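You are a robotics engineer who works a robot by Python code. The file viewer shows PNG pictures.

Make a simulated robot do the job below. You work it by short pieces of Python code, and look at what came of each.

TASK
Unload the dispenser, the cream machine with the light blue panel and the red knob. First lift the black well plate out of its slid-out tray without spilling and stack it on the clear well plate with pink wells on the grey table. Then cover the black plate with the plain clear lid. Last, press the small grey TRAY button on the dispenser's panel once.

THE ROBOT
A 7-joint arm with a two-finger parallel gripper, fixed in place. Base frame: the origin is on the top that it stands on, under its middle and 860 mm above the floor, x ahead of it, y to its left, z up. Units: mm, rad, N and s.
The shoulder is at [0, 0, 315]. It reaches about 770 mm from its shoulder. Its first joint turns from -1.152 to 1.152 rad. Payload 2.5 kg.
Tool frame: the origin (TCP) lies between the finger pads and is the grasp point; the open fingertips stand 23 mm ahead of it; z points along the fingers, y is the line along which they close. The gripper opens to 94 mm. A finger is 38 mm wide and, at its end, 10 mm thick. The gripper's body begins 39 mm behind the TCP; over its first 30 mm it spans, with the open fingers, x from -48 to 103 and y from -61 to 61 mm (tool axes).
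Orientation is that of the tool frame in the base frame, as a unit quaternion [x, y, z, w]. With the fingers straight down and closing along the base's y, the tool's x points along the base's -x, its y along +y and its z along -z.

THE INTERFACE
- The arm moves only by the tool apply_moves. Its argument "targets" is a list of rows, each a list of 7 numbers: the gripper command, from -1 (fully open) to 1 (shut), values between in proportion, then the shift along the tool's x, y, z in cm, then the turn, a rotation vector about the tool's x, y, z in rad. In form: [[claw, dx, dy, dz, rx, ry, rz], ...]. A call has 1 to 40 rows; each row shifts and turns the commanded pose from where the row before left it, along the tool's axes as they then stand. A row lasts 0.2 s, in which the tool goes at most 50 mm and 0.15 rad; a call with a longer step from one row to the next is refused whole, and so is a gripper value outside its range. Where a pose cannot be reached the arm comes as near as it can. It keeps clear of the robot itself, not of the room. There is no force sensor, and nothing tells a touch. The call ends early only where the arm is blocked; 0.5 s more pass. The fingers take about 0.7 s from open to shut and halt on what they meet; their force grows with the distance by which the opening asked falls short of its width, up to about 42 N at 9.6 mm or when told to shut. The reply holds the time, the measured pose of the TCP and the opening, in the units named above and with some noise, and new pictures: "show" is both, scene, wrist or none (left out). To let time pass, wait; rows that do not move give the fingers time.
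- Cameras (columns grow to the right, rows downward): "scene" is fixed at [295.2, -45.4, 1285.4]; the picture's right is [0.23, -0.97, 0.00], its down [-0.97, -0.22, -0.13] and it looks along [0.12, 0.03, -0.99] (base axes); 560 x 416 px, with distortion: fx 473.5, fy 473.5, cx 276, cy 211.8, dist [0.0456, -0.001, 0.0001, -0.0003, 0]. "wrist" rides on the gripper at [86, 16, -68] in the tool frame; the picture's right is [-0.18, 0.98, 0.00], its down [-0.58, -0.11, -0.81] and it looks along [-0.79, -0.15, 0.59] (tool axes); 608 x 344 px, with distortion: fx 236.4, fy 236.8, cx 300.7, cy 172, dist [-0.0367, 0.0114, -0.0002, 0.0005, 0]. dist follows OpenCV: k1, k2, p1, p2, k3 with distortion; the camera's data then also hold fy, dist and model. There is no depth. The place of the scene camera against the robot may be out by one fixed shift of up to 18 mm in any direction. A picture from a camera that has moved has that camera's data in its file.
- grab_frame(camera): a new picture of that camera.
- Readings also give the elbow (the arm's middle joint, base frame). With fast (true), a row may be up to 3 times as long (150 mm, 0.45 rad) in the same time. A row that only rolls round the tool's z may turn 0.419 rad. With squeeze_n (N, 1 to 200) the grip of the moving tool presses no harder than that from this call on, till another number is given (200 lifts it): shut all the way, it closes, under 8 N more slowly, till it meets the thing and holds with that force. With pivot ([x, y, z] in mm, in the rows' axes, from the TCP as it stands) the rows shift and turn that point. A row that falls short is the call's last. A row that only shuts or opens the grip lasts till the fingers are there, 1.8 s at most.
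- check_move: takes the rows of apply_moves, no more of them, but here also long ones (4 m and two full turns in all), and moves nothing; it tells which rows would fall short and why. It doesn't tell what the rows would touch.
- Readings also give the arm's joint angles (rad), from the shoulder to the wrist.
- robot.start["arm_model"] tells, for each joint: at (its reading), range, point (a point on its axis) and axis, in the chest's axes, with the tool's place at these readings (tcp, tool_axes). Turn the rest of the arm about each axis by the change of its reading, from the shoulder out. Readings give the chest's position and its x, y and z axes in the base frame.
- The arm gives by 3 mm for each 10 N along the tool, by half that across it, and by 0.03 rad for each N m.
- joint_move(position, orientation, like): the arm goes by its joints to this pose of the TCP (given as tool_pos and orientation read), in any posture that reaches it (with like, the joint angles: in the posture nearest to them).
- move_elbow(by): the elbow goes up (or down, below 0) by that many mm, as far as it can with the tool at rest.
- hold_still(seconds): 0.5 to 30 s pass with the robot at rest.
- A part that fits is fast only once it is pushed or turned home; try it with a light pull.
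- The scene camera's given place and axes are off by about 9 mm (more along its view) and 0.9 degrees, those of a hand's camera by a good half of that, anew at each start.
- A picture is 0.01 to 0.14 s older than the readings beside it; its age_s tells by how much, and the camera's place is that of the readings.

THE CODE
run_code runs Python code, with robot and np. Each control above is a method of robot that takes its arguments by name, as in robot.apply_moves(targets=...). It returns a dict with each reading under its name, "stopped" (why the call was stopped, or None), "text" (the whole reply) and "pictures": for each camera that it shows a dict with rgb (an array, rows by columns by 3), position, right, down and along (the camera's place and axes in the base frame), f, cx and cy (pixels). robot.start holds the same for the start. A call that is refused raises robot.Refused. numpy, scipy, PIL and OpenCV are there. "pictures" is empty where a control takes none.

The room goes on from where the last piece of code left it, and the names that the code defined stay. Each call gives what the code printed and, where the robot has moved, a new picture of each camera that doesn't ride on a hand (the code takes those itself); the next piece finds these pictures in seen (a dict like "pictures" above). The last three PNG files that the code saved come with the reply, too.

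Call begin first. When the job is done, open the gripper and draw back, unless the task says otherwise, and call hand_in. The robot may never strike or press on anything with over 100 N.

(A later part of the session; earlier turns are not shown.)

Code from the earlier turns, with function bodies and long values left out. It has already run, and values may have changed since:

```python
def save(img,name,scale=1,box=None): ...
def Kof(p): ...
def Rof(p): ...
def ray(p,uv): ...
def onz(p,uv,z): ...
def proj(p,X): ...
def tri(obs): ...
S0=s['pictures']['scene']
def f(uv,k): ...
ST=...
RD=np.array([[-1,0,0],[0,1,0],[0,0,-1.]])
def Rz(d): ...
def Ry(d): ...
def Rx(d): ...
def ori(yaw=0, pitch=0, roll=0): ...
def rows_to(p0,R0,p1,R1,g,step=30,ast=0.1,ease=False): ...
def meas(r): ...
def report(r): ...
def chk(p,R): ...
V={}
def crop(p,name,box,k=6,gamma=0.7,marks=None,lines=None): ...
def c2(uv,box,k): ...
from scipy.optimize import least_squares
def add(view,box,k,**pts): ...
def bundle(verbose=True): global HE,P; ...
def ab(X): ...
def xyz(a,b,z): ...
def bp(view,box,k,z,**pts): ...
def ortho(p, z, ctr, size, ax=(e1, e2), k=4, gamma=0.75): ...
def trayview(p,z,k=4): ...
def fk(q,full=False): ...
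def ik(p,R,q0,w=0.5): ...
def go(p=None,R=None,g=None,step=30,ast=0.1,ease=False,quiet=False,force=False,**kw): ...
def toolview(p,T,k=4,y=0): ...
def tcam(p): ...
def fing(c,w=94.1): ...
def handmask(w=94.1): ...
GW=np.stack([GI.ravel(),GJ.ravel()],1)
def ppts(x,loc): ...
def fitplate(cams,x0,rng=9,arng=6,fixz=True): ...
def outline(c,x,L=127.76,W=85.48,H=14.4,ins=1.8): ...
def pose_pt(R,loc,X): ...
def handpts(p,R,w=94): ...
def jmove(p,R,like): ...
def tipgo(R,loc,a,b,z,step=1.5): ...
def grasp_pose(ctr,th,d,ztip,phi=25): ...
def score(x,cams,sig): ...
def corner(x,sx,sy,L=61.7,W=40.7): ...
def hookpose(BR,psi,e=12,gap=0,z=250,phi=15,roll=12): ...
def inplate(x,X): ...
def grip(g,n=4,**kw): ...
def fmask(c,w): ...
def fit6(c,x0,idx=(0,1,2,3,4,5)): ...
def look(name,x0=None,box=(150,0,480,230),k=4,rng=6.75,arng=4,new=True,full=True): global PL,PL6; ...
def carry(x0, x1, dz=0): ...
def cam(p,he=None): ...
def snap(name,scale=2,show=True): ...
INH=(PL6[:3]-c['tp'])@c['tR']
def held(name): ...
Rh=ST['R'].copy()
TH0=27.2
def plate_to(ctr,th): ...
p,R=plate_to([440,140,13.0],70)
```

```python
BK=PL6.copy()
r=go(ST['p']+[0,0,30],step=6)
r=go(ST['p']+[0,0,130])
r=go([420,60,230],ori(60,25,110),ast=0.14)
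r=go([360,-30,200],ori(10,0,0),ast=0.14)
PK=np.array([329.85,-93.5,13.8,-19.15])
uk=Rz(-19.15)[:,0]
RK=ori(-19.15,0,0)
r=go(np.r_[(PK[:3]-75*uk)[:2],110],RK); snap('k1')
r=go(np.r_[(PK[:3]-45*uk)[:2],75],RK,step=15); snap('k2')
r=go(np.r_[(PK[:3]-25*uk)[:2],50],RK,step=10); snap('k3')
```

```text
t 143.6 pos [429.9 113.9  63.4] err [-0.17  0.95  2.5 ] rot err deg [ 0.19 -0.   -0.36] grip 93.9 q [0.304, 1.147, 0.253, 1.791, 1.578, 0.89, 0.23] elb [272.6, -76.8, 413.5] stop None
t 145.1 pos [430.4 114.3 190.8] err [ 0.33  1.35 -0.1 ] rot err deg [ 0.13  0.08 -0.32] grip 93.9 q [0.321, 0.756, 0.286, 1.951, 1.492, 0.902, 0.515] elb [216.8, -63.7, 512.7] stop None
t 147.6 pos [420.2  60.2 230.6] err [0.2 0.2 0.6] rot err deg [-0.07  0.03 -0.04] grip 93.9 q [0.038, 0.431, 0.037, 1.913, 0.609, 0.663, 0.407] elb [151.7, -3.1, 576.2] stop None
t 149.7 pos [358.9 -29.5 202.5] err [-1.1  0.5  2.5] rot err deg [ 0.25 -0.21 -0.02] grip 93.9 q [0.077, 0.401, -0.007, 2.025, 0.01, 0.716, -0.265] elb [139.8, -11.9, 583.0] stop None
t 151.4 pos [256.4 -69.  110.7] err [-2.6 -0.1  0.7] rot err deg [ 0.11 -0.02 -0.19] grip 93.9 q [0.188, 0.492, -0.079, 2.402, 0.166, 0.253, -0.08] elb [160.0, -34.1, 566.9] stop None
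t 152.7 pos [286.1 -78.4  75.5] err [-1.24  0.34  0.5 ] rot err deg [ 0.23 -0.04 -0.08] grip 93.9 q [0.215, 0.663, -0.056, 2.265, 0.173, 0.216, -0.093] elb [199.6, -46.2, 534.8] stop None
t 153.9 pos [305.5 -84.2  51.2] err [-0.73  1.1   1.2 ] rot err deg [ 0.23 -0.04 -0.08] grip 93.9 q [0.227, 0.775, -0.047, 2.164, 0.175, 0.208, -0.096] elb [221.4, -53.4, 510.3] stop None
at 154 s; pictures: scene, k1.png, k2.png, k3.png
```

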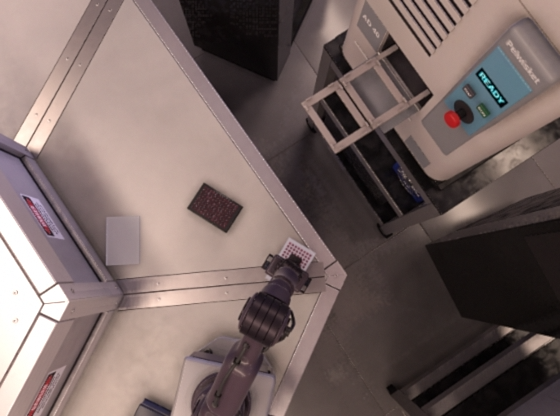

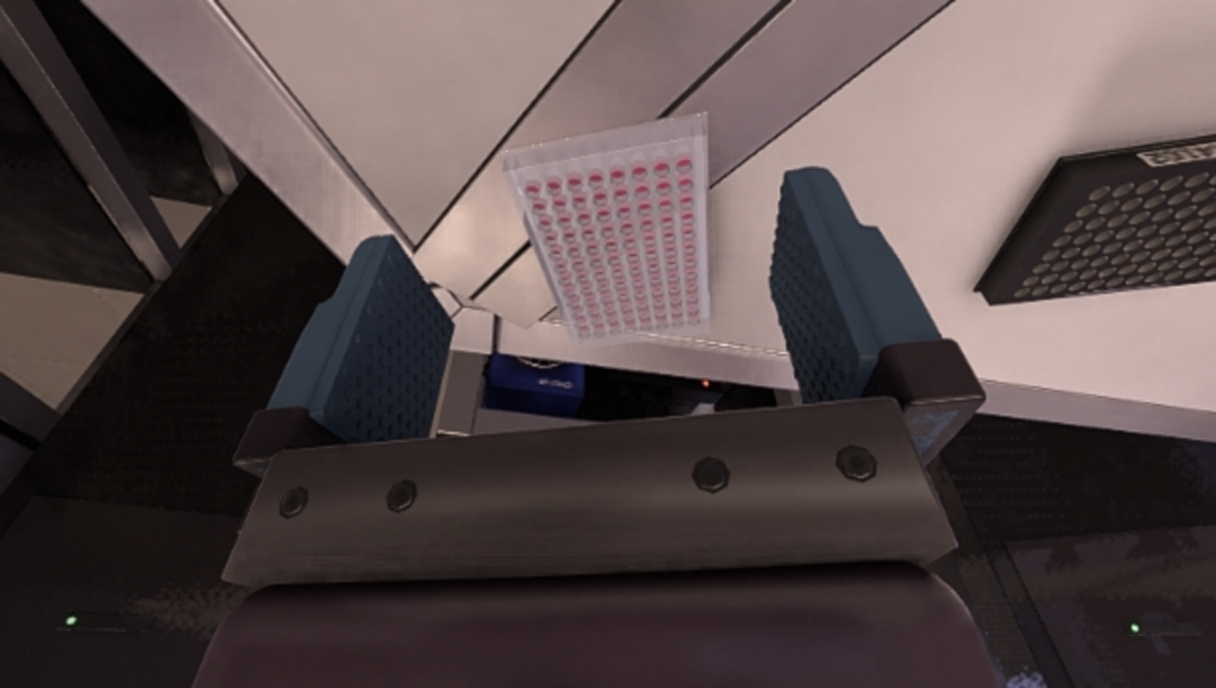

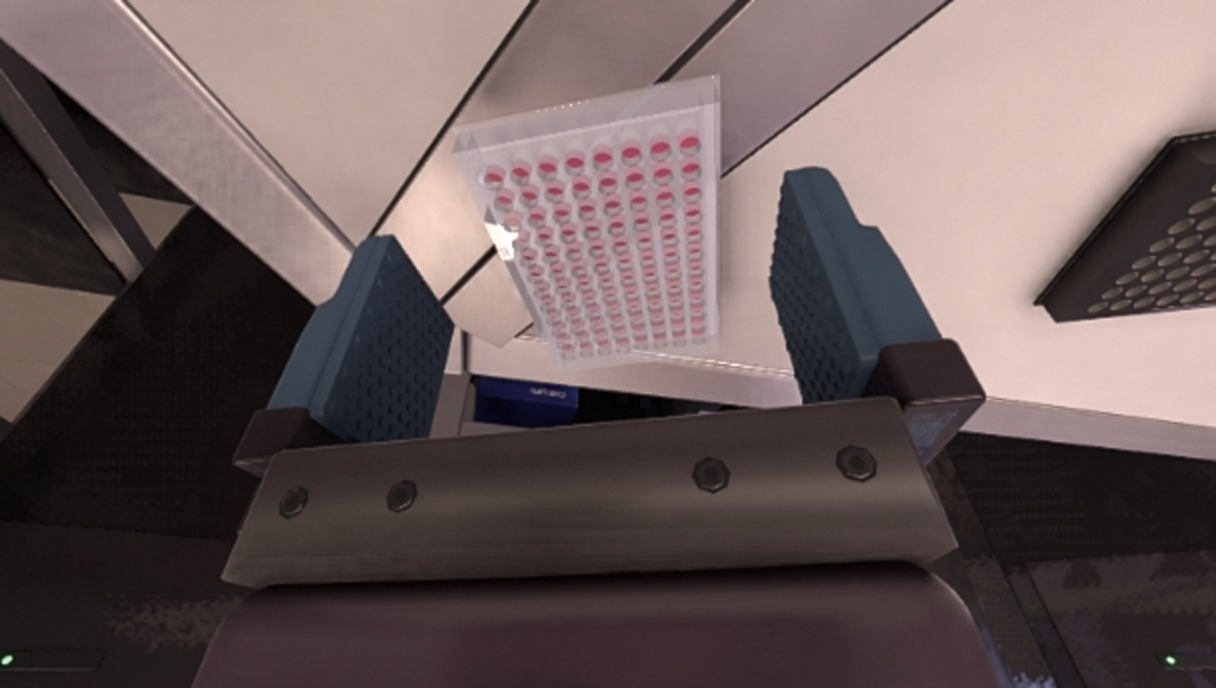

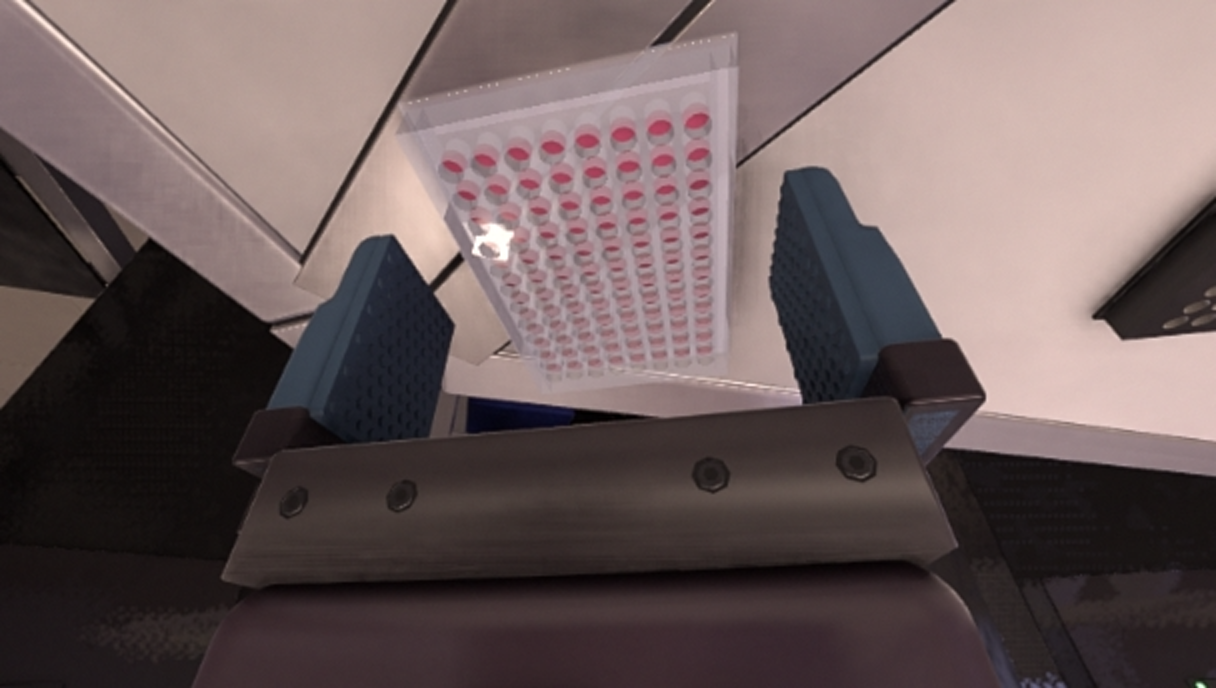

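```python
def outline(c,x,L=127.4,W=85.2,H=14.2,Lt=123.2,Wt=81.2):
    rect=lambda l,w,z:np.array([[l,w,z],[l,-w,z],[-l,-w,z],[-l,w,z],[l,w,z]])
    out=[]
    for r_ in (rect(Lt/2,Wt/2,0),rect(L/2,W/2,-H)):
        d=np.vstack([np.linspace(a,b,8) for a,b in zip(r_[:-1],r_[1:])]); out.append(proj(c,ppts(x,d)))
    return out
crop(V['k3'],'c1',(190,5,385,205),6,1.4)
c=cam(V['k3']); crop(c,'c2',(190,5,385,205),6,1.4,lines=outline(c,PK),marks=proj(c,ppts(PK,GW)))
crop(V['k2'],'c3',(215,25,375,195),6,1.4)
```

```text
at 154 s; pictures: c1.png, c2.png, c3.png
```

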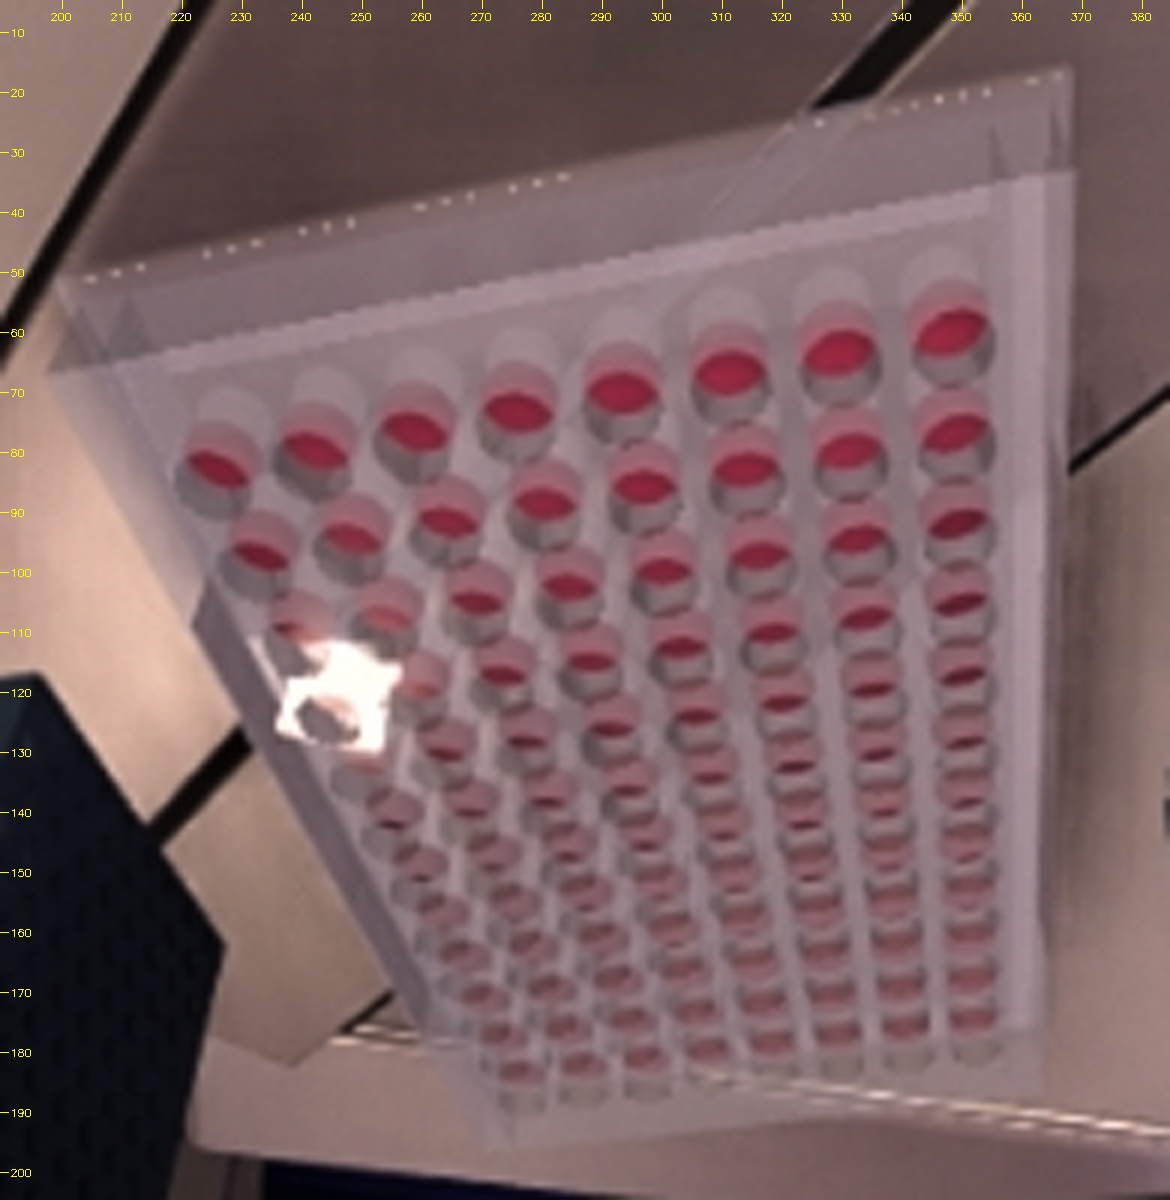

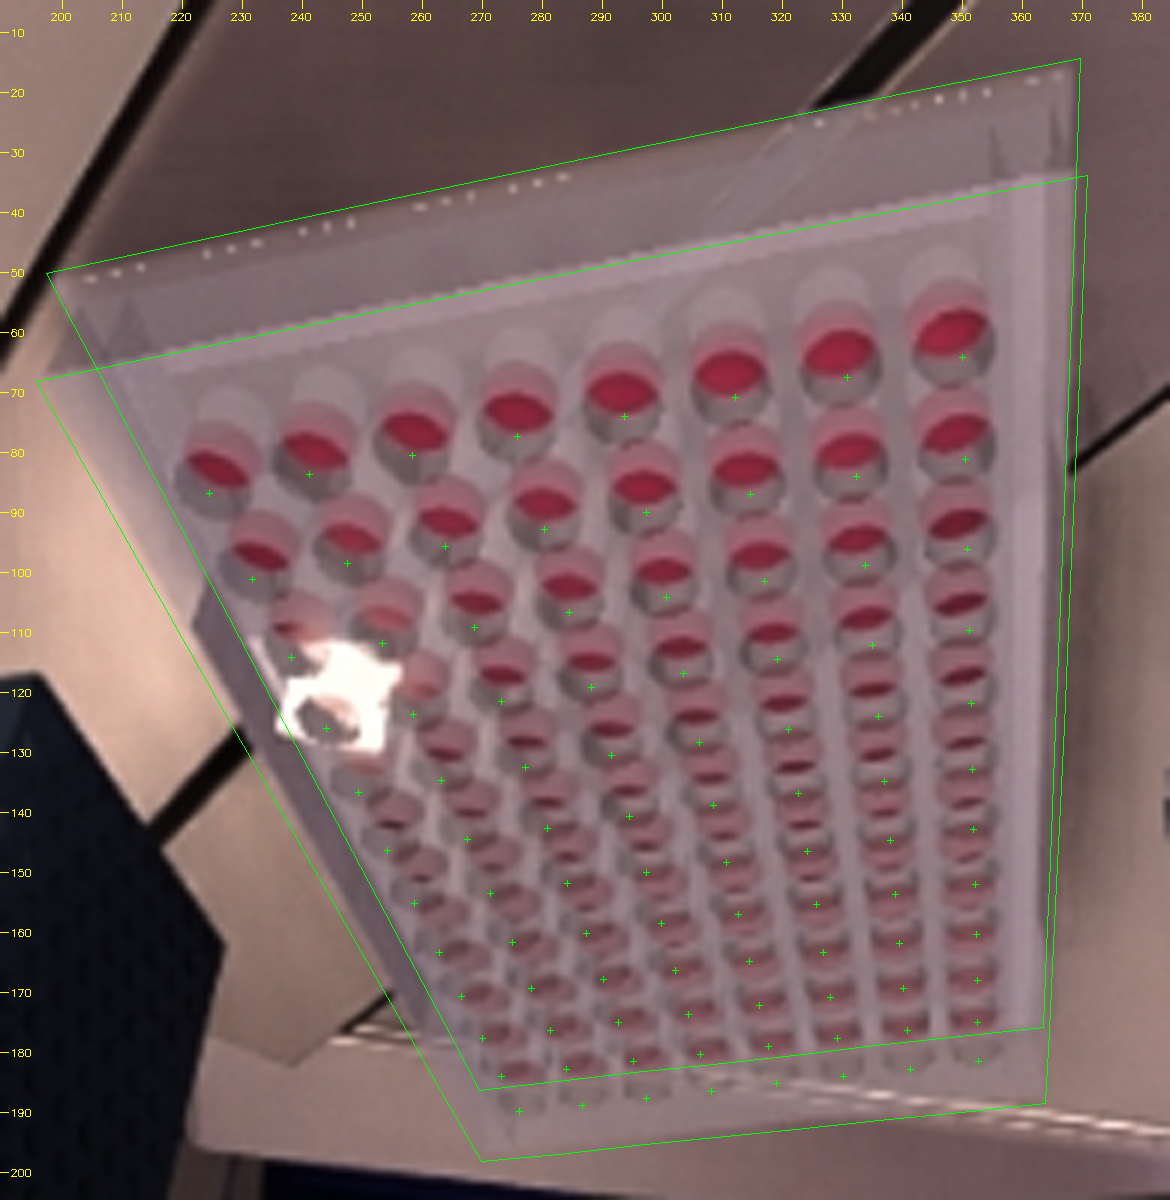

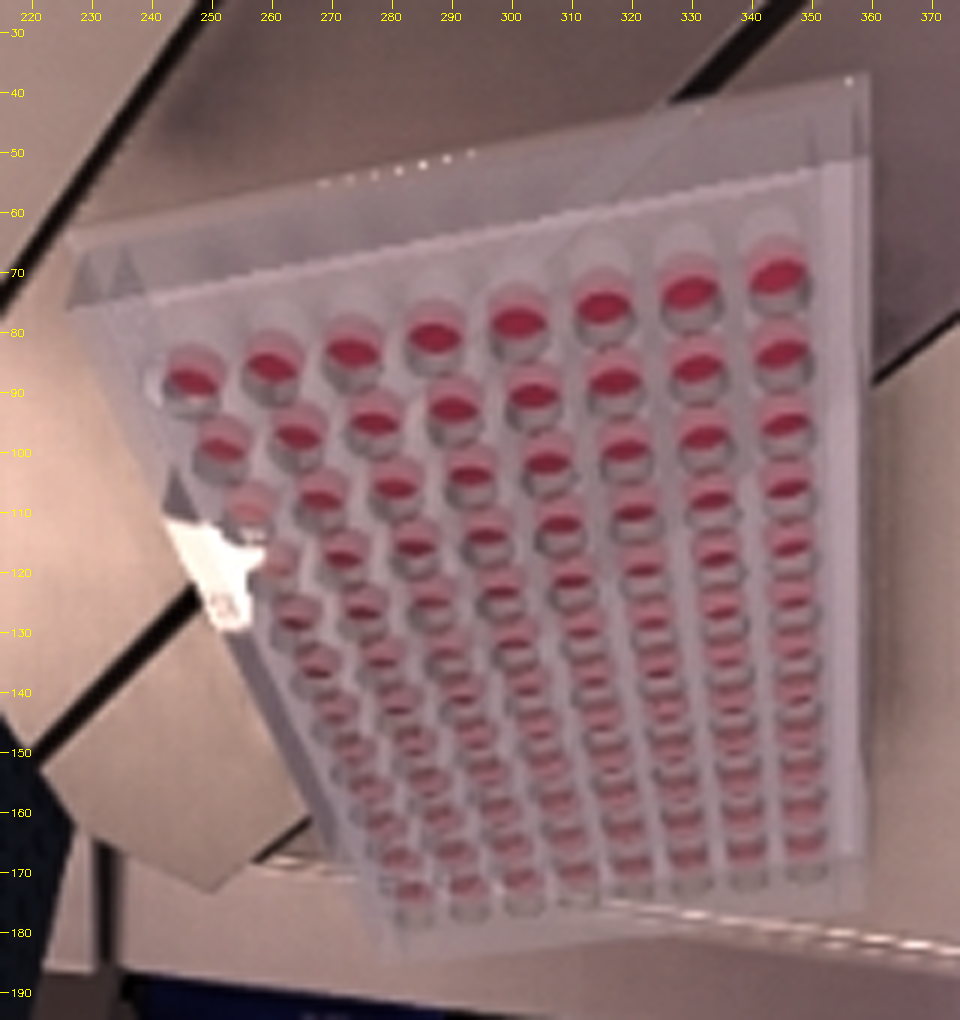

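```python
def fitpts(obs,x0,dims0,free):
    # obs: list of (cam, kind, sx, sy, uv); kind w well, t top, b bottom
    def res(v):
        x=np.array(x0,float); x[:4]=v[:4]; d=np.array(dims0,float); d[free]=v[4:]
        r=[]
        for c,k,sx,sy,uv in obs:
            loc={'w':[49.5*sx,31.5*sy,0],'t':[d[0]/2*sx,d[1]/2*sy,0],'b':[d[2]/2*sx,d[3]/2*sy,-d[4]]}[k]
            r.append(proj(c,ppts(x,[loc]))[0]-uv)
        return np.ravel(r)
    so=least_squares(res,np.r_[x0[:4],np.array(dims0)[free]]); return so.x,np.sqrt(np.mean(so.fun**2))
c3=cam(V['k3']);c2_=cam(V['k2'])
o3=[(c3,k,sx,sy,np.array(c2(uv,(190,5),6))) for k,sx,sy,uv in [('w',-1,-1,(213,486)),('w',-1,1,(953,346)),('w',1,-1,(521,1098)),('w',1,1,(977,1048)),('t',-1,-1,(48,376)),('t',-1,1,(1076,171)),('t',1,-1,(489,1151)),('t',1,1,(1041,1091)),('b',-1,-1,(57,277)),('b',-1,1,(1072,63))]]
o2=[(c2_,k,sx,sy,np.array(c2(uv,(215,25),6))) for k,sx,sy,uv in [('w',-1,-1,(190,394)),('w',-1,1,(780,287)),('w',1,-1,(414,914)),('w',1,1,(807,870)),('t',-1,-1,(64,311)),('t',-1,1,(871,156)),('t',1,-1,(386,964)),('t',1,1,(863,909)),('b',-1,-1,(63,231)),('b',-1,1,(870,70))]]
D0=[123.2,81.2,127.4,85.2,14.2]
for o in (o3,o2,o3+o2): print(fitpts(o,PK,D0,[0,1,3,4]),fitpts(o,PK,D0,[]))
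for v in ('k1','k2','k3'):
    c=cam(V[v]); c['mask']=fmask(c,94); print(v,fit6(c,PK,idx=(0,1,2,3)))
```

```text
(array([330.48, -93.76,  11.43, -18.94, 123.05,  80.83,  84.63,  12.77]), np.float64(0.27672738554960563)) (array([330.74, -93.94,  11.24, -18.93]), np.float64(0.4271335029873914))
(array([329.99, -94.27,  11.57, -18.98, 123.08,  80.71,  84.52,  12.17]), np.float64(0.2646834597821617)) (array([330.47, -94.55,  11.19, -18.96]), np.float64(0.4795738822199907))
(array([330.38, -94.02,  11.35, -18.96, 123.14,  80.87,  84.73,  12.65]), np.float64(0.4666265528393134)) (array([330.64, -94.18,  11.2 , -18.95]), np.float64(0.5804578664102972))
k1 (array([329.72, -93.72,  12.41, -18.87,   0.  ,   0.  ]), np.float64(792.3955078125))
k2 (array([329.8 , -94.47,  12.08, -19.04,   0.  ,   0.  ]), np.float64(924.3282470703125))
k3 (array([330.17, -93.84,  12.06, -18.91,   0.  ,   0.  ]), np.float64(962.8001708984375))
at 154 s; pictures: none, as the robot has not moved
```

```python
PK=np.array([330.1,-94.0,11.9,-18.95]); uk=Rz(PK[3])[:,0]
r=go(ST['p']+[0,0,60])
ub=Rz(70)[:,0]; RB=ori(70,0,0)
r=go(np.r_[(BK[:3]-40*ub)[:2],100],RB,ast=0.14)
r=go(np.r_[(BK[:3]-22*ub)[:2],50],RB,step=12)
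c=look('m1',x0=np.r_[BK[:2],12.8,70],rng=2.25,arng=0)
```

```text
t 154.8 pos [305.  -83.2 111.9] err [-1.23  2.1   1.9 ] rot err deg [ 0.23 -0.04 -0.08] grip 93.9 q [0.185, 0.571, -0.094, 2.211, 0.152, 0.365, -0.072] elb [180.6, -35.0, 554.9] stop None
t 157.7 pos [424.5 103.3 103.1] err [-1.4   1.16  3.1 ] rot err deg [-0.1   0.35 -0.04] grip 93.9 q [-0.058, 0.841, 0.244, 1.684, -0.3, 0.658, -0.759] elb [238.6, 20.2, 495.8] stop None
t 159.0 pos [431.6 120.4  51.8] err [-0.46  1.35  1.8 ] rot err deg [-0.13  0.19 -0.2 ] grip 93.9 q [-0.117, 0.99, 0.213, 1.595, -0.321, 0.593, -0.716] elb [259.9, 37.2, 455.9] stop None
plate [438.83 139.27  12.8   70.13] score 1724 ab [210.39 409.52  12.8 ] delta 25.33147975109644
  6dof [439.68 140.51  11.3   70.03  -0.22  -0.08] 1873  in tool [-22.58  -0.32  39.58]
at 159 s; pictures: scene, m1.png
```

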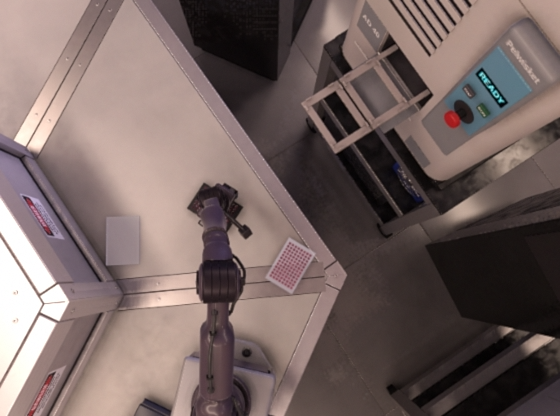

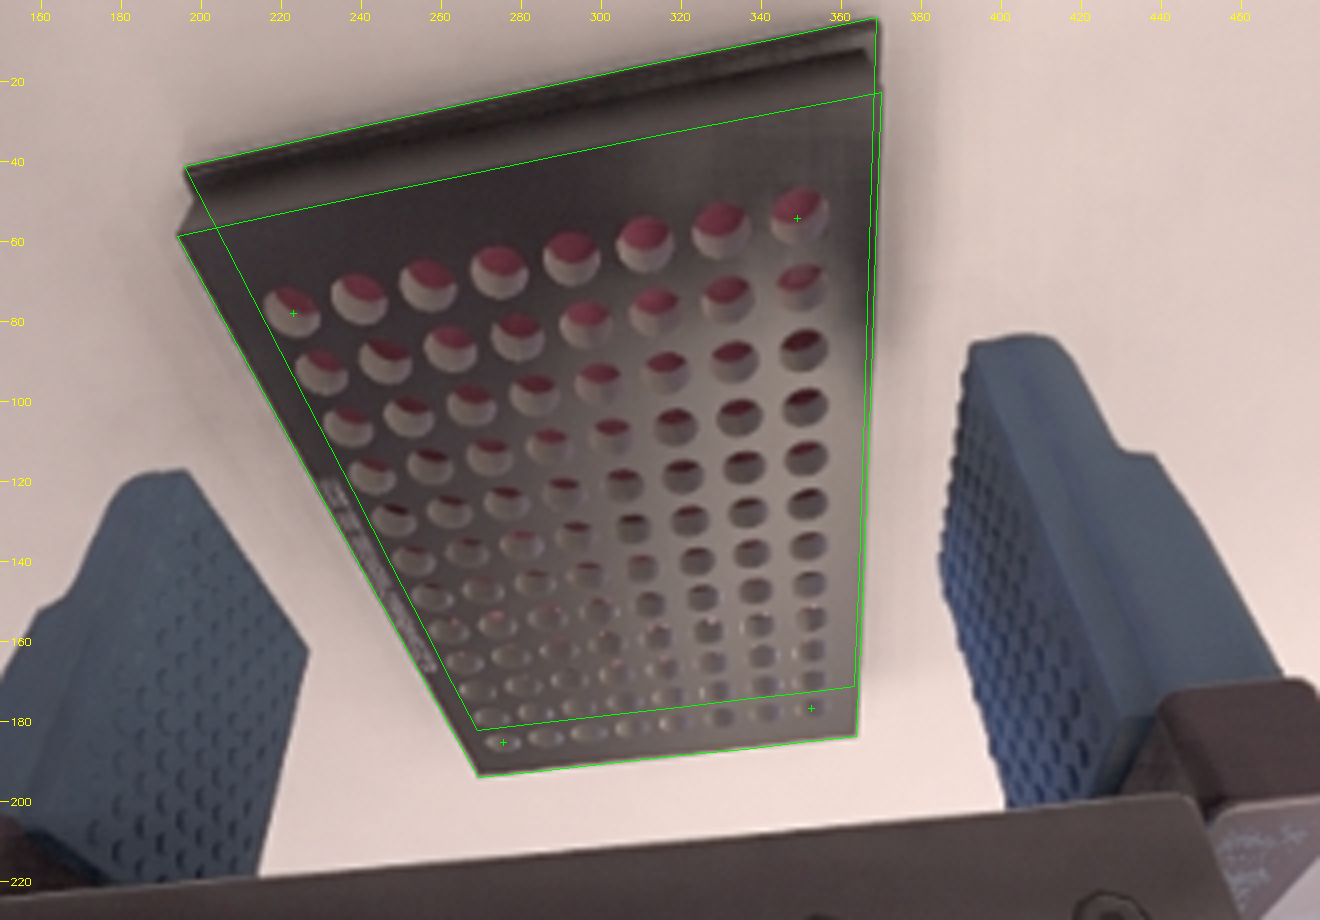

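```python
r=go(ST['p']+ST['R']@[0,-0.3,18],step=5)
r=go(ST['p']+[0,0,-6.5],step=2)
c=look('m2',x0=PL6[:4],rng=0,arng=0)
r=grip(1,squeeze_n=6)
r=grip(1,squeeze_n=25)
r=go(ST['p']+[0,0,10],step=2)
c=look('m3',x0=PL6[:4]+[0,0,10,0],rng=0,arng=0)
```

```text
t 160.1 pos [431.9 121.3  33.4] err [-0.44  2.35  1.4 ] rot err deg [-0.16  0.03 -0.2 ] grip 93.9 q [-0.126, 1.038, 0.202, 1.573, -0.328, 0.569, -0.71] elb [269.3, 40.5, 443.4] stop None
t 161.3 pos [431.5 119.7  28.4] err [-0.84  0.75  2.9 ] rot err deg [ 0.03  0.16 -0.04] grip 93.9 q [-0.129, 1.051, 0.199, 1.571, -0.33, 0.557, -0.707] elb [270.8, 38.5, 440.7] stop None
plate [440.14 140.1   11.3   70.06] score 1492 ab [210.73 411.03  11.3 ] delta 25.257803695086963
  6dof [440.11 140.07  11.3   70.03  -0.04  -0.15] 1497  in tool [-21.94  -0.79  16.  ]
t 163.0 pos [431.7 119.7  28.3] err [-0.64  0.75  2.8 ] rot err deg [-0.13  0.19 -0.2 ] grip 80.8 q [-0.129, 1.051, 0.199, 1.569, -0.33, 0.557, -0.707] elb [270.8, 38.5, 440.7] stop None
t 163.9 pos [431.7 119.7  28.3] err [-0.64  0.75  2.8 ] rot err deg [-0.13  0.19 -0.2 ] grip 80.3 q [-0.129, 1.051, 0.199, 1.569, -0.33, 0.557, -0.707] elb [270.8, 38.5, 440.7] stop None
t 165.2 pos [432.  119.5  37.6] err [-0.34  0.55  2.1 ] rot err deg [-0.13  0.19 -0.2 ] grip 80.3 q [-0.122, 1.025, 0.204, 1.583, -0.326, 0.571, -0.712] elb [267.6, 38.4, 448.5] stop None
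plate [439.31 139.31  21.3   69.86] score 1309 ab [210.7  409.88  21.3 ] delta 25.06214905374459
  6dof [439.79 140.02  20.6   69.79  -0.13  -0.17] 1355  in tool [-22.37  -0.13  15.95]
at 165 s; pictures: scene, m2.png, m3.png
```

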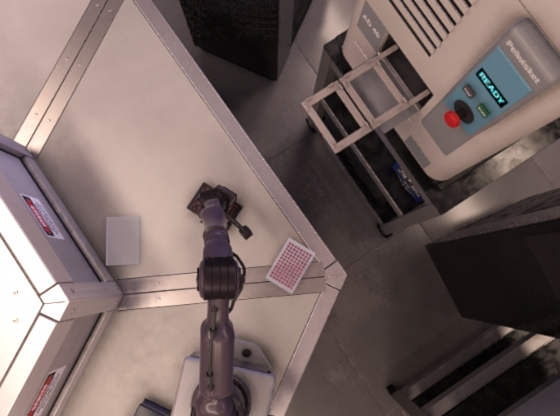

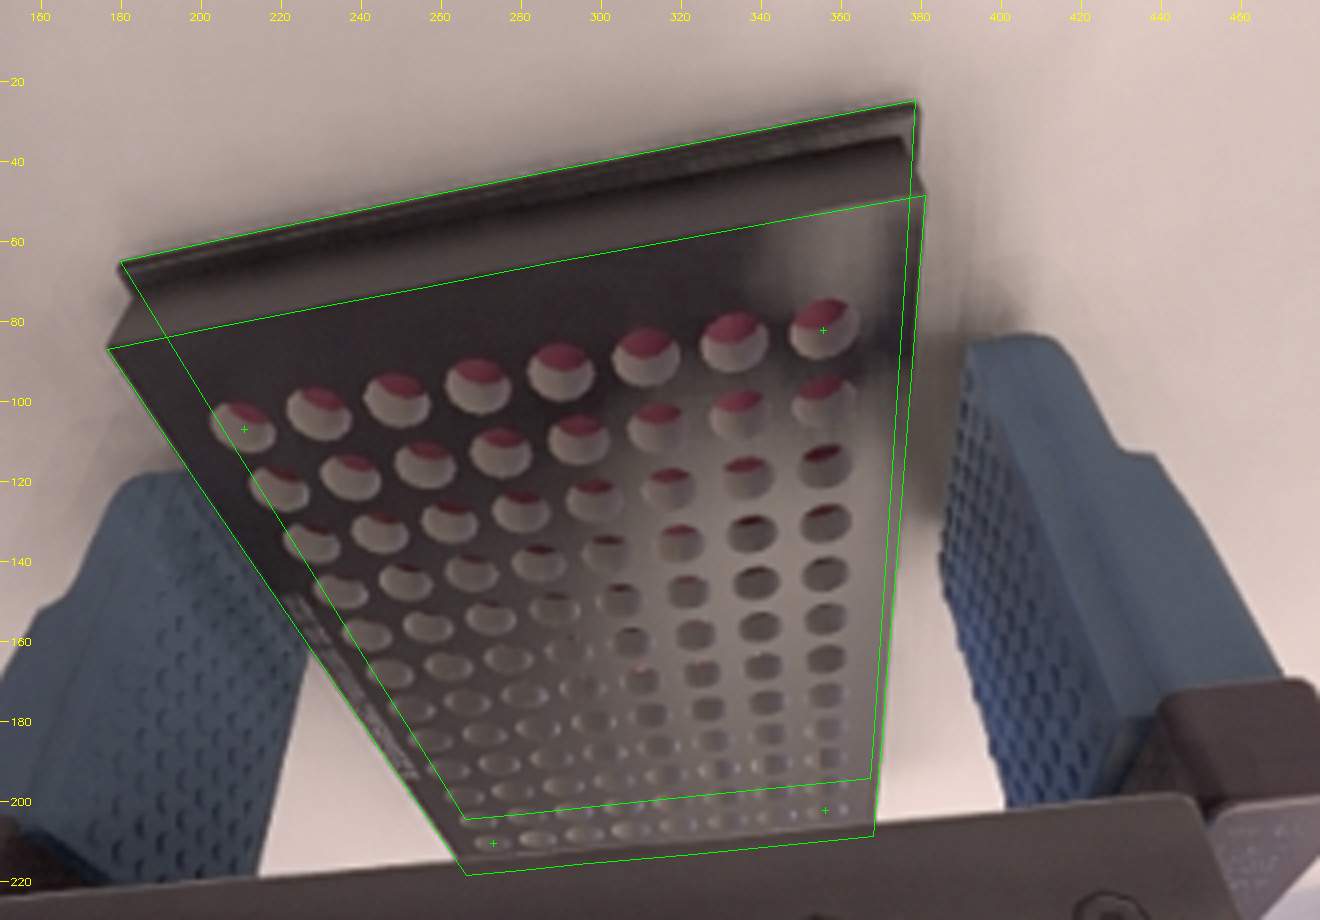

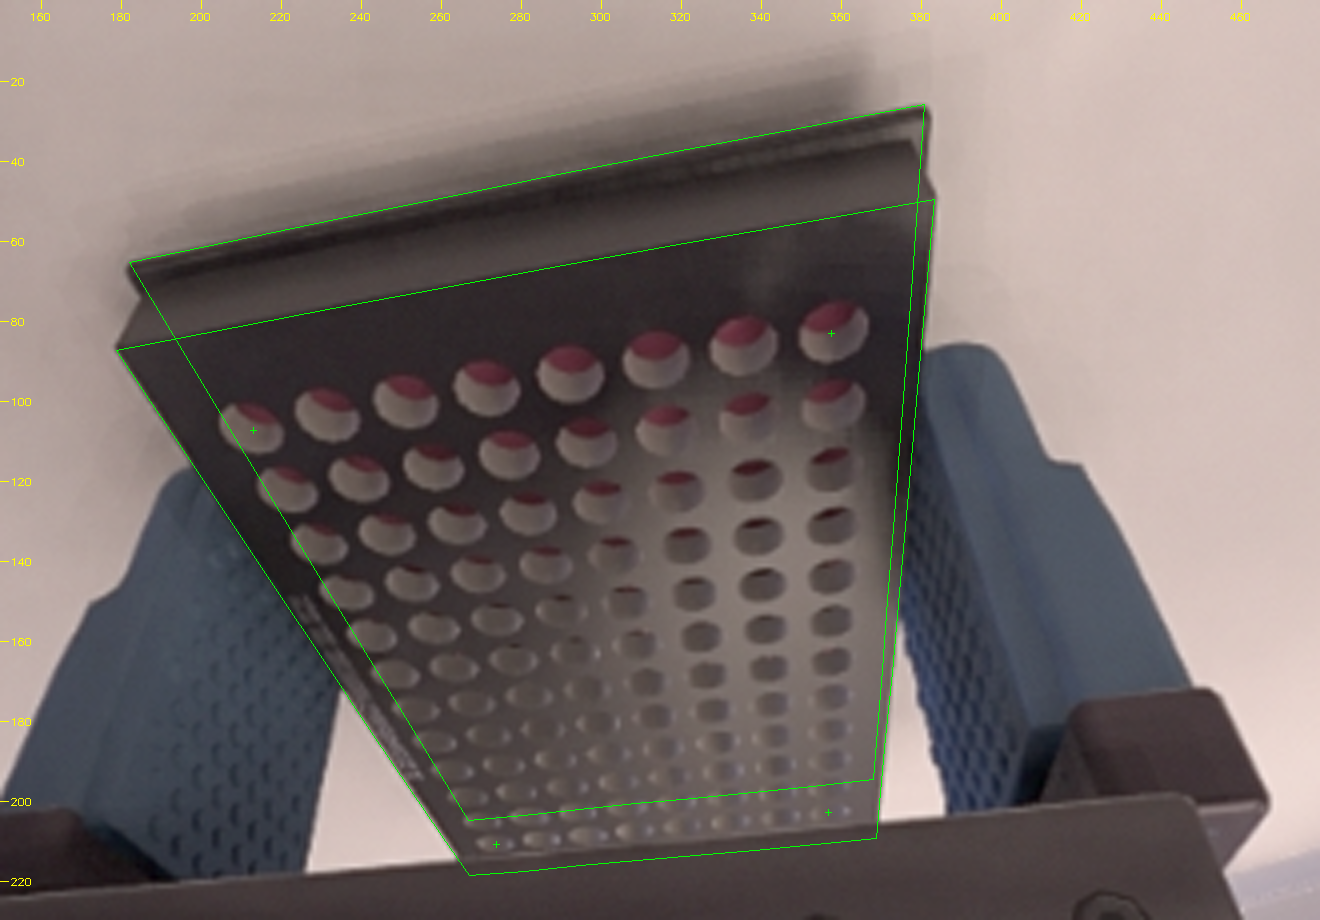

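```python
INH=(PL6[:3]-c['tp'])@c['tR']; AX=c['tR'].T@Rz(PL6[3])[:,0]; dth=np.degrees(np.arctan2(*(RD@AX)[1::-1])); print(INH,dth)
def plate_to(ctr,th):
    R=ori(th-dth,0,0); return np.array(ctr,float)-R@INH,R
p,R=plate_to([440,140,65],70); r=go(p,R,step=10,ease=True)
p,R=plate_to([PK[0],PK[1],65],PK[3]); r=go(p,R,step=14,ast=0.08,ease=True)
p,R=plate_to([PK[0],PK[1],32.2],PK[3]); r=go(p,R,step=5,ease=True)
def stackview(name,extra=None):
    c=cam(snap(name,show=False)); xb=np.r_[c['tp']+c['tR']@INH,np.degrees(np.arctan2(*(c['tR']@AX)[1::-1]))]; print('black',xb,'rel',inplate(PK,xb[:3]))
    crop(c,name,(165,0,400,120),5,1.0)
    crop(c,name+'o',(165,0,400,120),5,1.0,lines=outline(c,PK,Lt=123.1,Wt=80.9,L=127.2,W=84.7,H=12.7))
    return c
c=stackview('n1')
```

```text
[-22.37  -0.13  15.95] -0.04993737886202024
t 167.0 pos [430.7 120.8  82.8] err [-1.55  1.78  1.85] rot err deg [-0.13  0.19 -0.25] grip 80.3 q [-0.103, 0.909, 0.232, 1.627, -0.307, 0.646, -0.723] elb [249.4, 33.3, 479.2] stop None
t 173.7 pos [308.8 -86.4  81.8] err [-0.18  0.23  0.85] rot err deg [ 0.23 -0.04 -0.1 ] grip 80.3 q [0.22, 0.674, -0.061, 2.176, 0.15, 0.298, -0.079] elb [198.8, -48.9, 532.0] stop None
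t 176.0 pos [308.  -85.3  49.7] err [-0.98  1.33  1.55] rot err deg [ 0.23 -0.04 -0.1 ] grip 80.3 q [0.237, 0.782, -0.04, 2.149, 0.159, 0.216, -0.087] elb [220.5, -56.4, 510.3] stop None
black [330.22 -93.52  33.59 -19.07] rel [-0.05  0.49 21.69]
at 176 s; pictures: scene, n1.png, n1o.png
```

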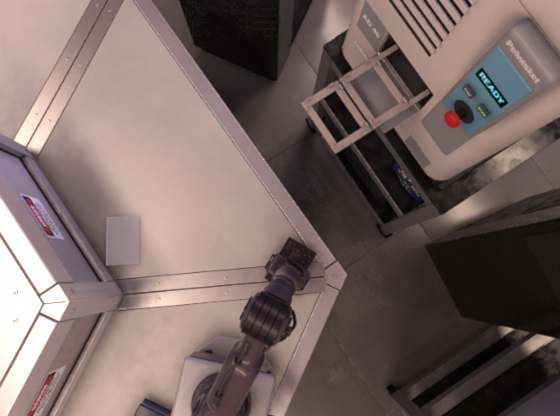

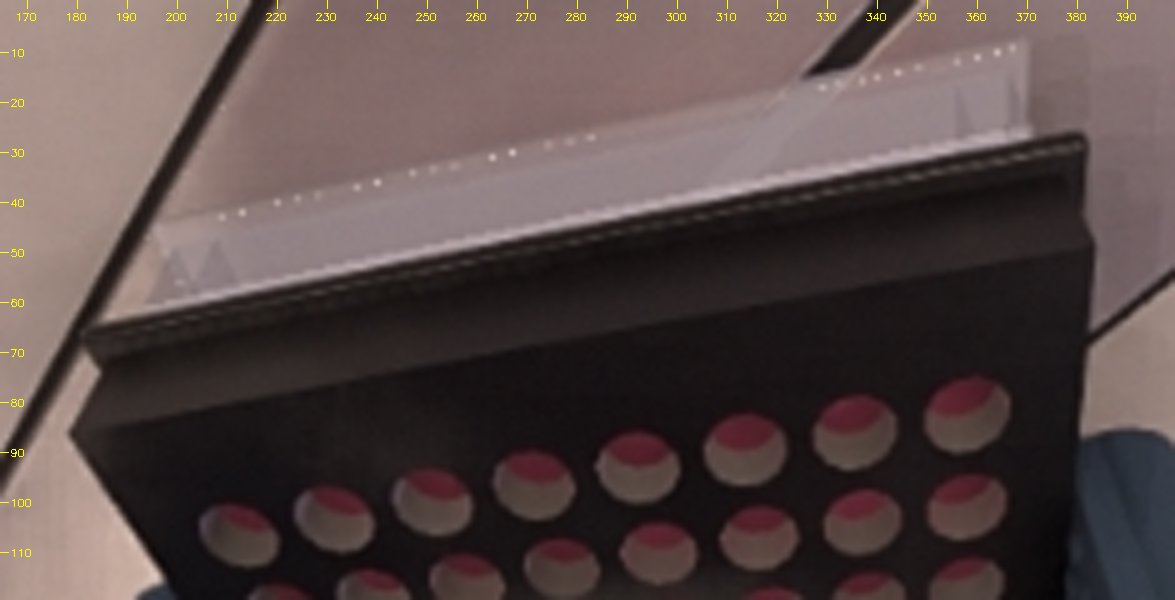

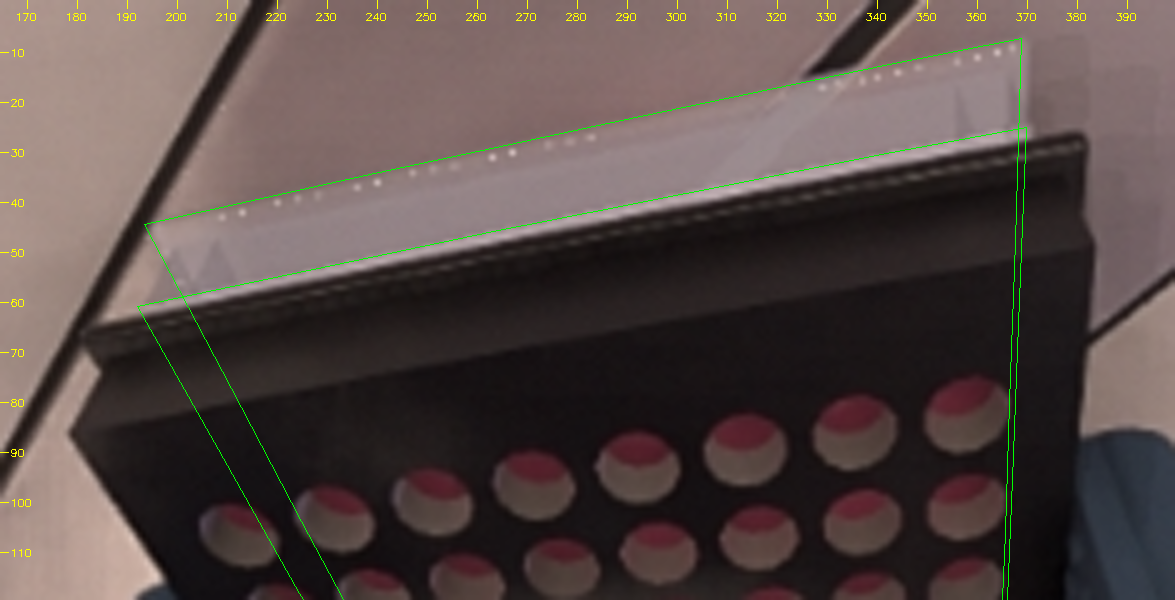

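```python
for z in (28,26,24.8,23.6,22.6):
    p,R=plate_to([PK[0],PK[1],z],PK[3]); r=go(p,R,step=1,quiet=True)
    g=snap('n_%g'%z,show=False); print(z,r['tool_pos'],g['position'],fk(r['joint angles'])[0],r['joint angles'])
c=stackview('n2')
c=look('n3',x0=np.r_[PK[:2],26,PK[3]],rng=0,arng=0)
```

```text
28 [308.4, -85.3, 46.5] [233.9 -43.5 114.8] [308.9  -85.58  45.1 ] [0.239, 0.798, -0.038, 2.142, 0.159, 0.206, -0.087]
26 [308.8, -83.9, 44.7] [233.7 -42.9 112.8] [308.83 -85.32  43.02] [0.239, 0.805, -0.037, 2.14, 0.159, 0.201, -0.087]
24.8 [308.9, -85.3, 44.0] [233.3 -43.8 109.5] [308.73 -85.19  42.06] [0.237, 0.808, -0.038, 2.14, 0.159, 0.197, -0.086]
23.6 [309.0, -85.3, 43.9] [233.3 -43.8 109.4] [308.73 -85.19  42.06] [0.237, 0.808, -0.038, 2.14, 0.159, 0.197, -0.086]
22.6 [309.0, -85.3, 43.8] [233.4 -43.8 109.3] [308.81 -84.88  42.06] [0.236, 0.808, -0.038, 2.14, 0.159, 0.197, -0.086]
black [330.06 -93.54  26.5  -19.15] rel [-0.19  0.42 14.6 ]
plate [330.52 -93.69  26.   -19.21] score 1232 ab [299.38 168.51  26.  ] delta -64.00875766255817
  6dof [330.06 -93.54  26.48 -19.21  -0.38   0.01] 1325  in tool [-22.37  -0.13  15.97]
at 179 s; pictures: scene, n2.png, n2o.png, n3.png
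```

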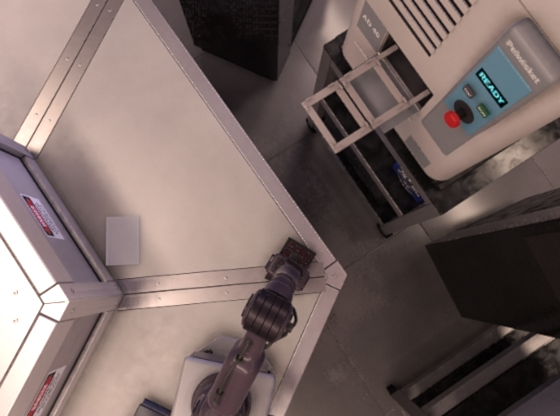

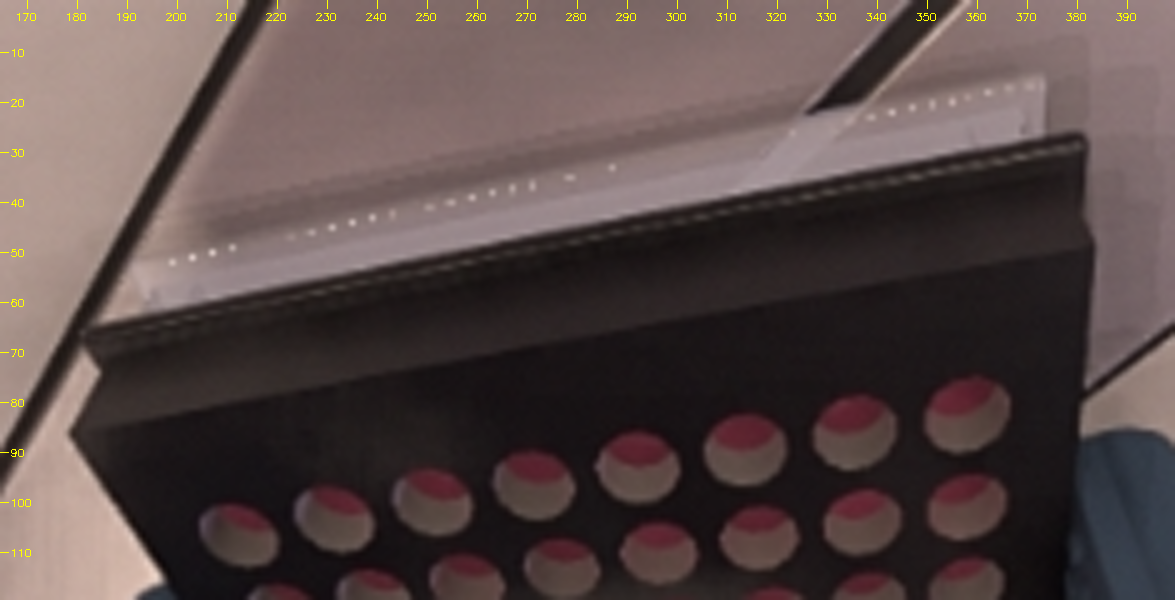

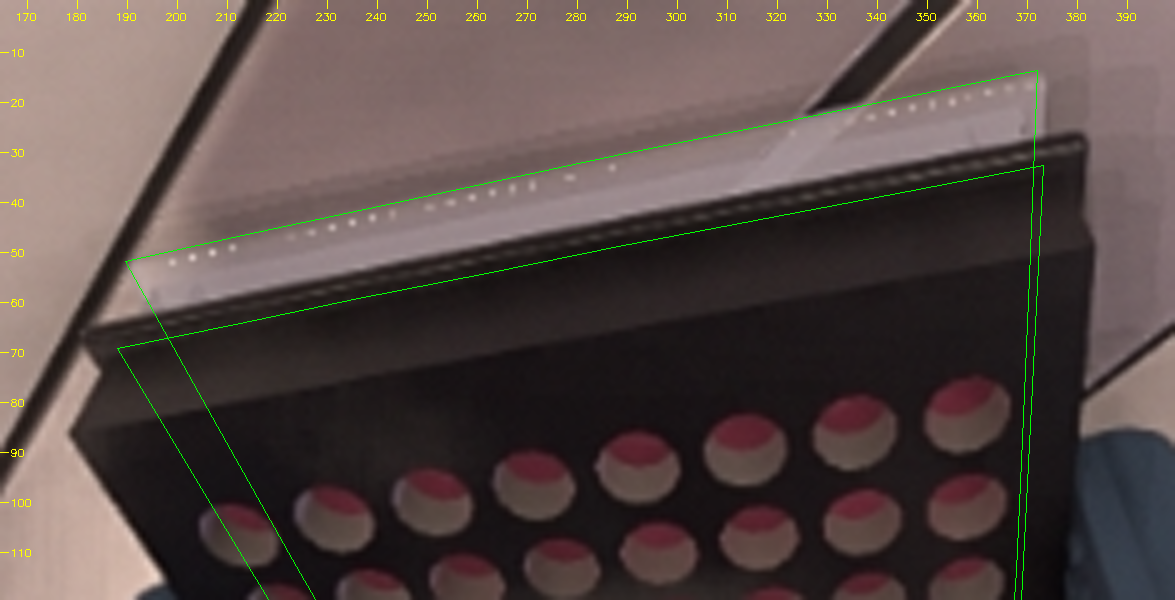

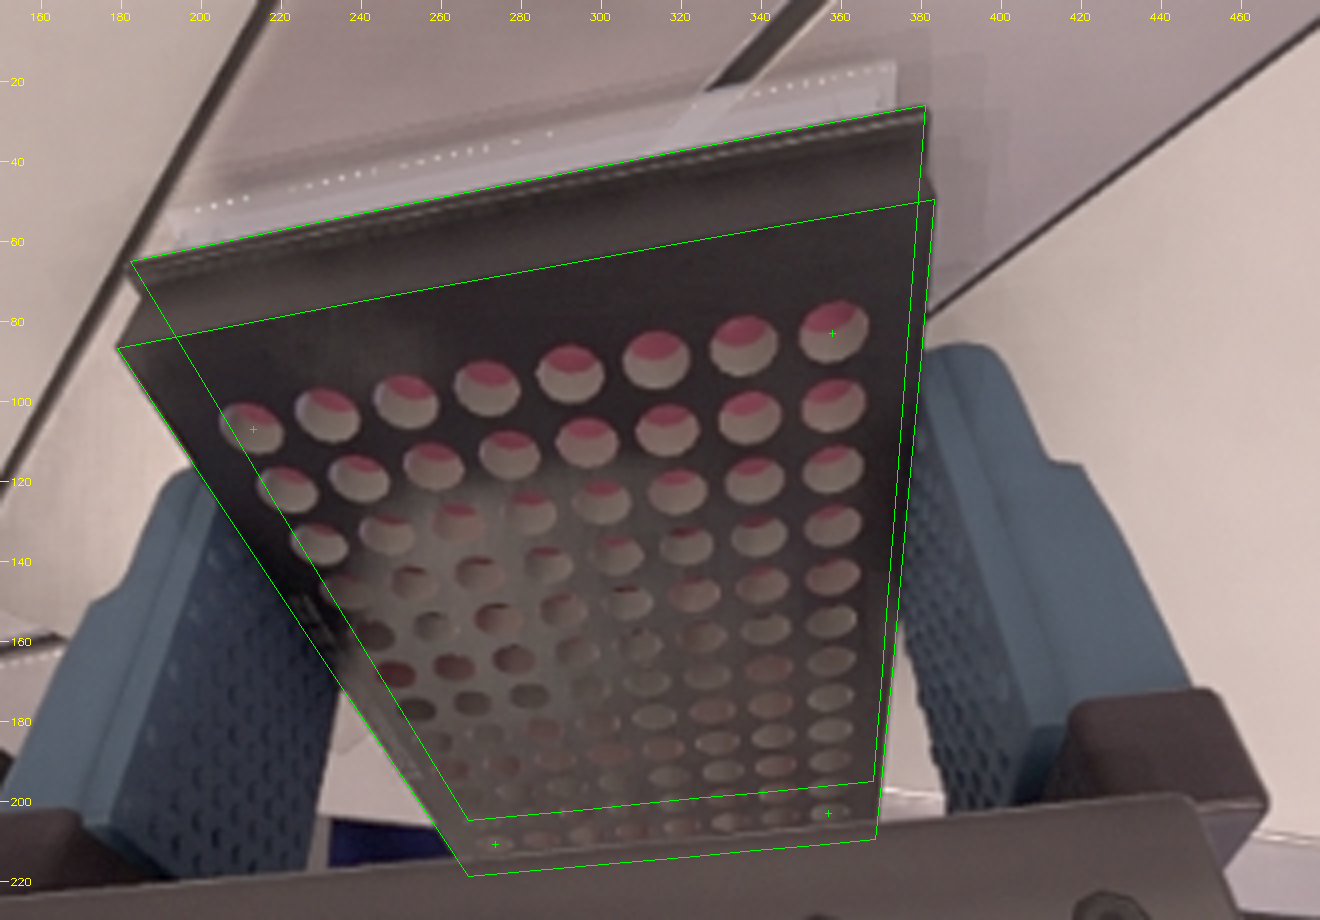

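```python
p,R=plate_to([PK[0],PK[1],24.6],PK[3]); r=go(p,R,step=1,quiet=True)
r=grip(1,n=2,squeeze_n=6)
r=grip(-1,n=4)
r=go(ST['p']+[0,0,25],step=4)
c=look('o1',x0=np.r_[PK[:2],26,PK[3]],rng=0,arng=0); BK1=PL6.copy()
r=go(ST['p']+[0,0,15],step=8)
vk=Rz(PK[3])[:,1]
r=go(np.r_[(PK[:3]-15*vk)[:2],80],ori(PK[3]+90,0,0),ast=0.14)
c=look('o2',x0=np.r_[PK[:2],26,PK[3]],rng=0,arng=0,box=(130,0,480,200))
crop(c,'o2b',(150,0,460,140),4,1.0)
```

```text
t 180.4 pos [309.  -85.4  43.9] err [0.02 1.23 3.35] rot err deg [ 0.23 -0.04 -0.1 ] grip 81.0 q [0.237, 0.808, -0.038, 2.14, 0.159, 0.197, -0.086] elb [228.2, -56.1, 503.6] stop None
t 181.6 pos [309.  -85.4  43.9] err [0.02 1.23 3.35] rot err deg [ 0.23 -0.04 -0.1 ] grip 93.7 q [0.237, 0.808, -0.038, 2.14, 0.159, 0.197, -0.086] elb [228.2, -56.1, 503.6] stop None
t 183.4 pos [309.2 -86.   68.5] err [0.22 0.63 2.95] rot err deg [ 0.23 -0.04 -0.1 ] grip 93.7 q [0.223, 0.724, -0.054, 2.166, 0.154, 0.257, -0.08] elb [212.0, -49.4, 523.2] stop None
plate [330.54 -93.91  26.   -19.27] score 1868 ab [299.55 168.37  26.  ] delta -64.06640087670431
  6dof [330.61 -93.91  25.92 -19.11  -0.39   0.05] 1907  in tool [-22.85  -0.12  41.03]
t 184.2 pos [308.  -86.5  82.9] err [-0.98  0.13  2.35] rot err deg [ 0.23 -0.04 -0.1 ] grip 93.7 q [0.218, 0.668, -0.065, 2.182, 0.148, 0.297, -0.079] elb [202.3, -46.9, 530.9] stop None
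t 187.0 pos [ 324.3 -107.6   82.3] err [-0.93  0.59  2.3 ] rot err deg [ 0.23 -0.12 -0.01] grip 93.7 q [0.534, 0.719, 0.243, 2.096, -0.436, 0.374, -1.182] elb [190.7, -103.4, 521.2] stop None
plate [329.33 -92.5   26.   -19.14] score 1936 ab [297.69 168.51  26.  ] delta -63.94229038151927
  6dof [329.32 -92.58  26.09 -19.04   0.13   0.07] 1939  in tool [-16.12   0.59  55.34]
at 187 s; pictures: scene, o1.png, o2.png, o2b.png
```

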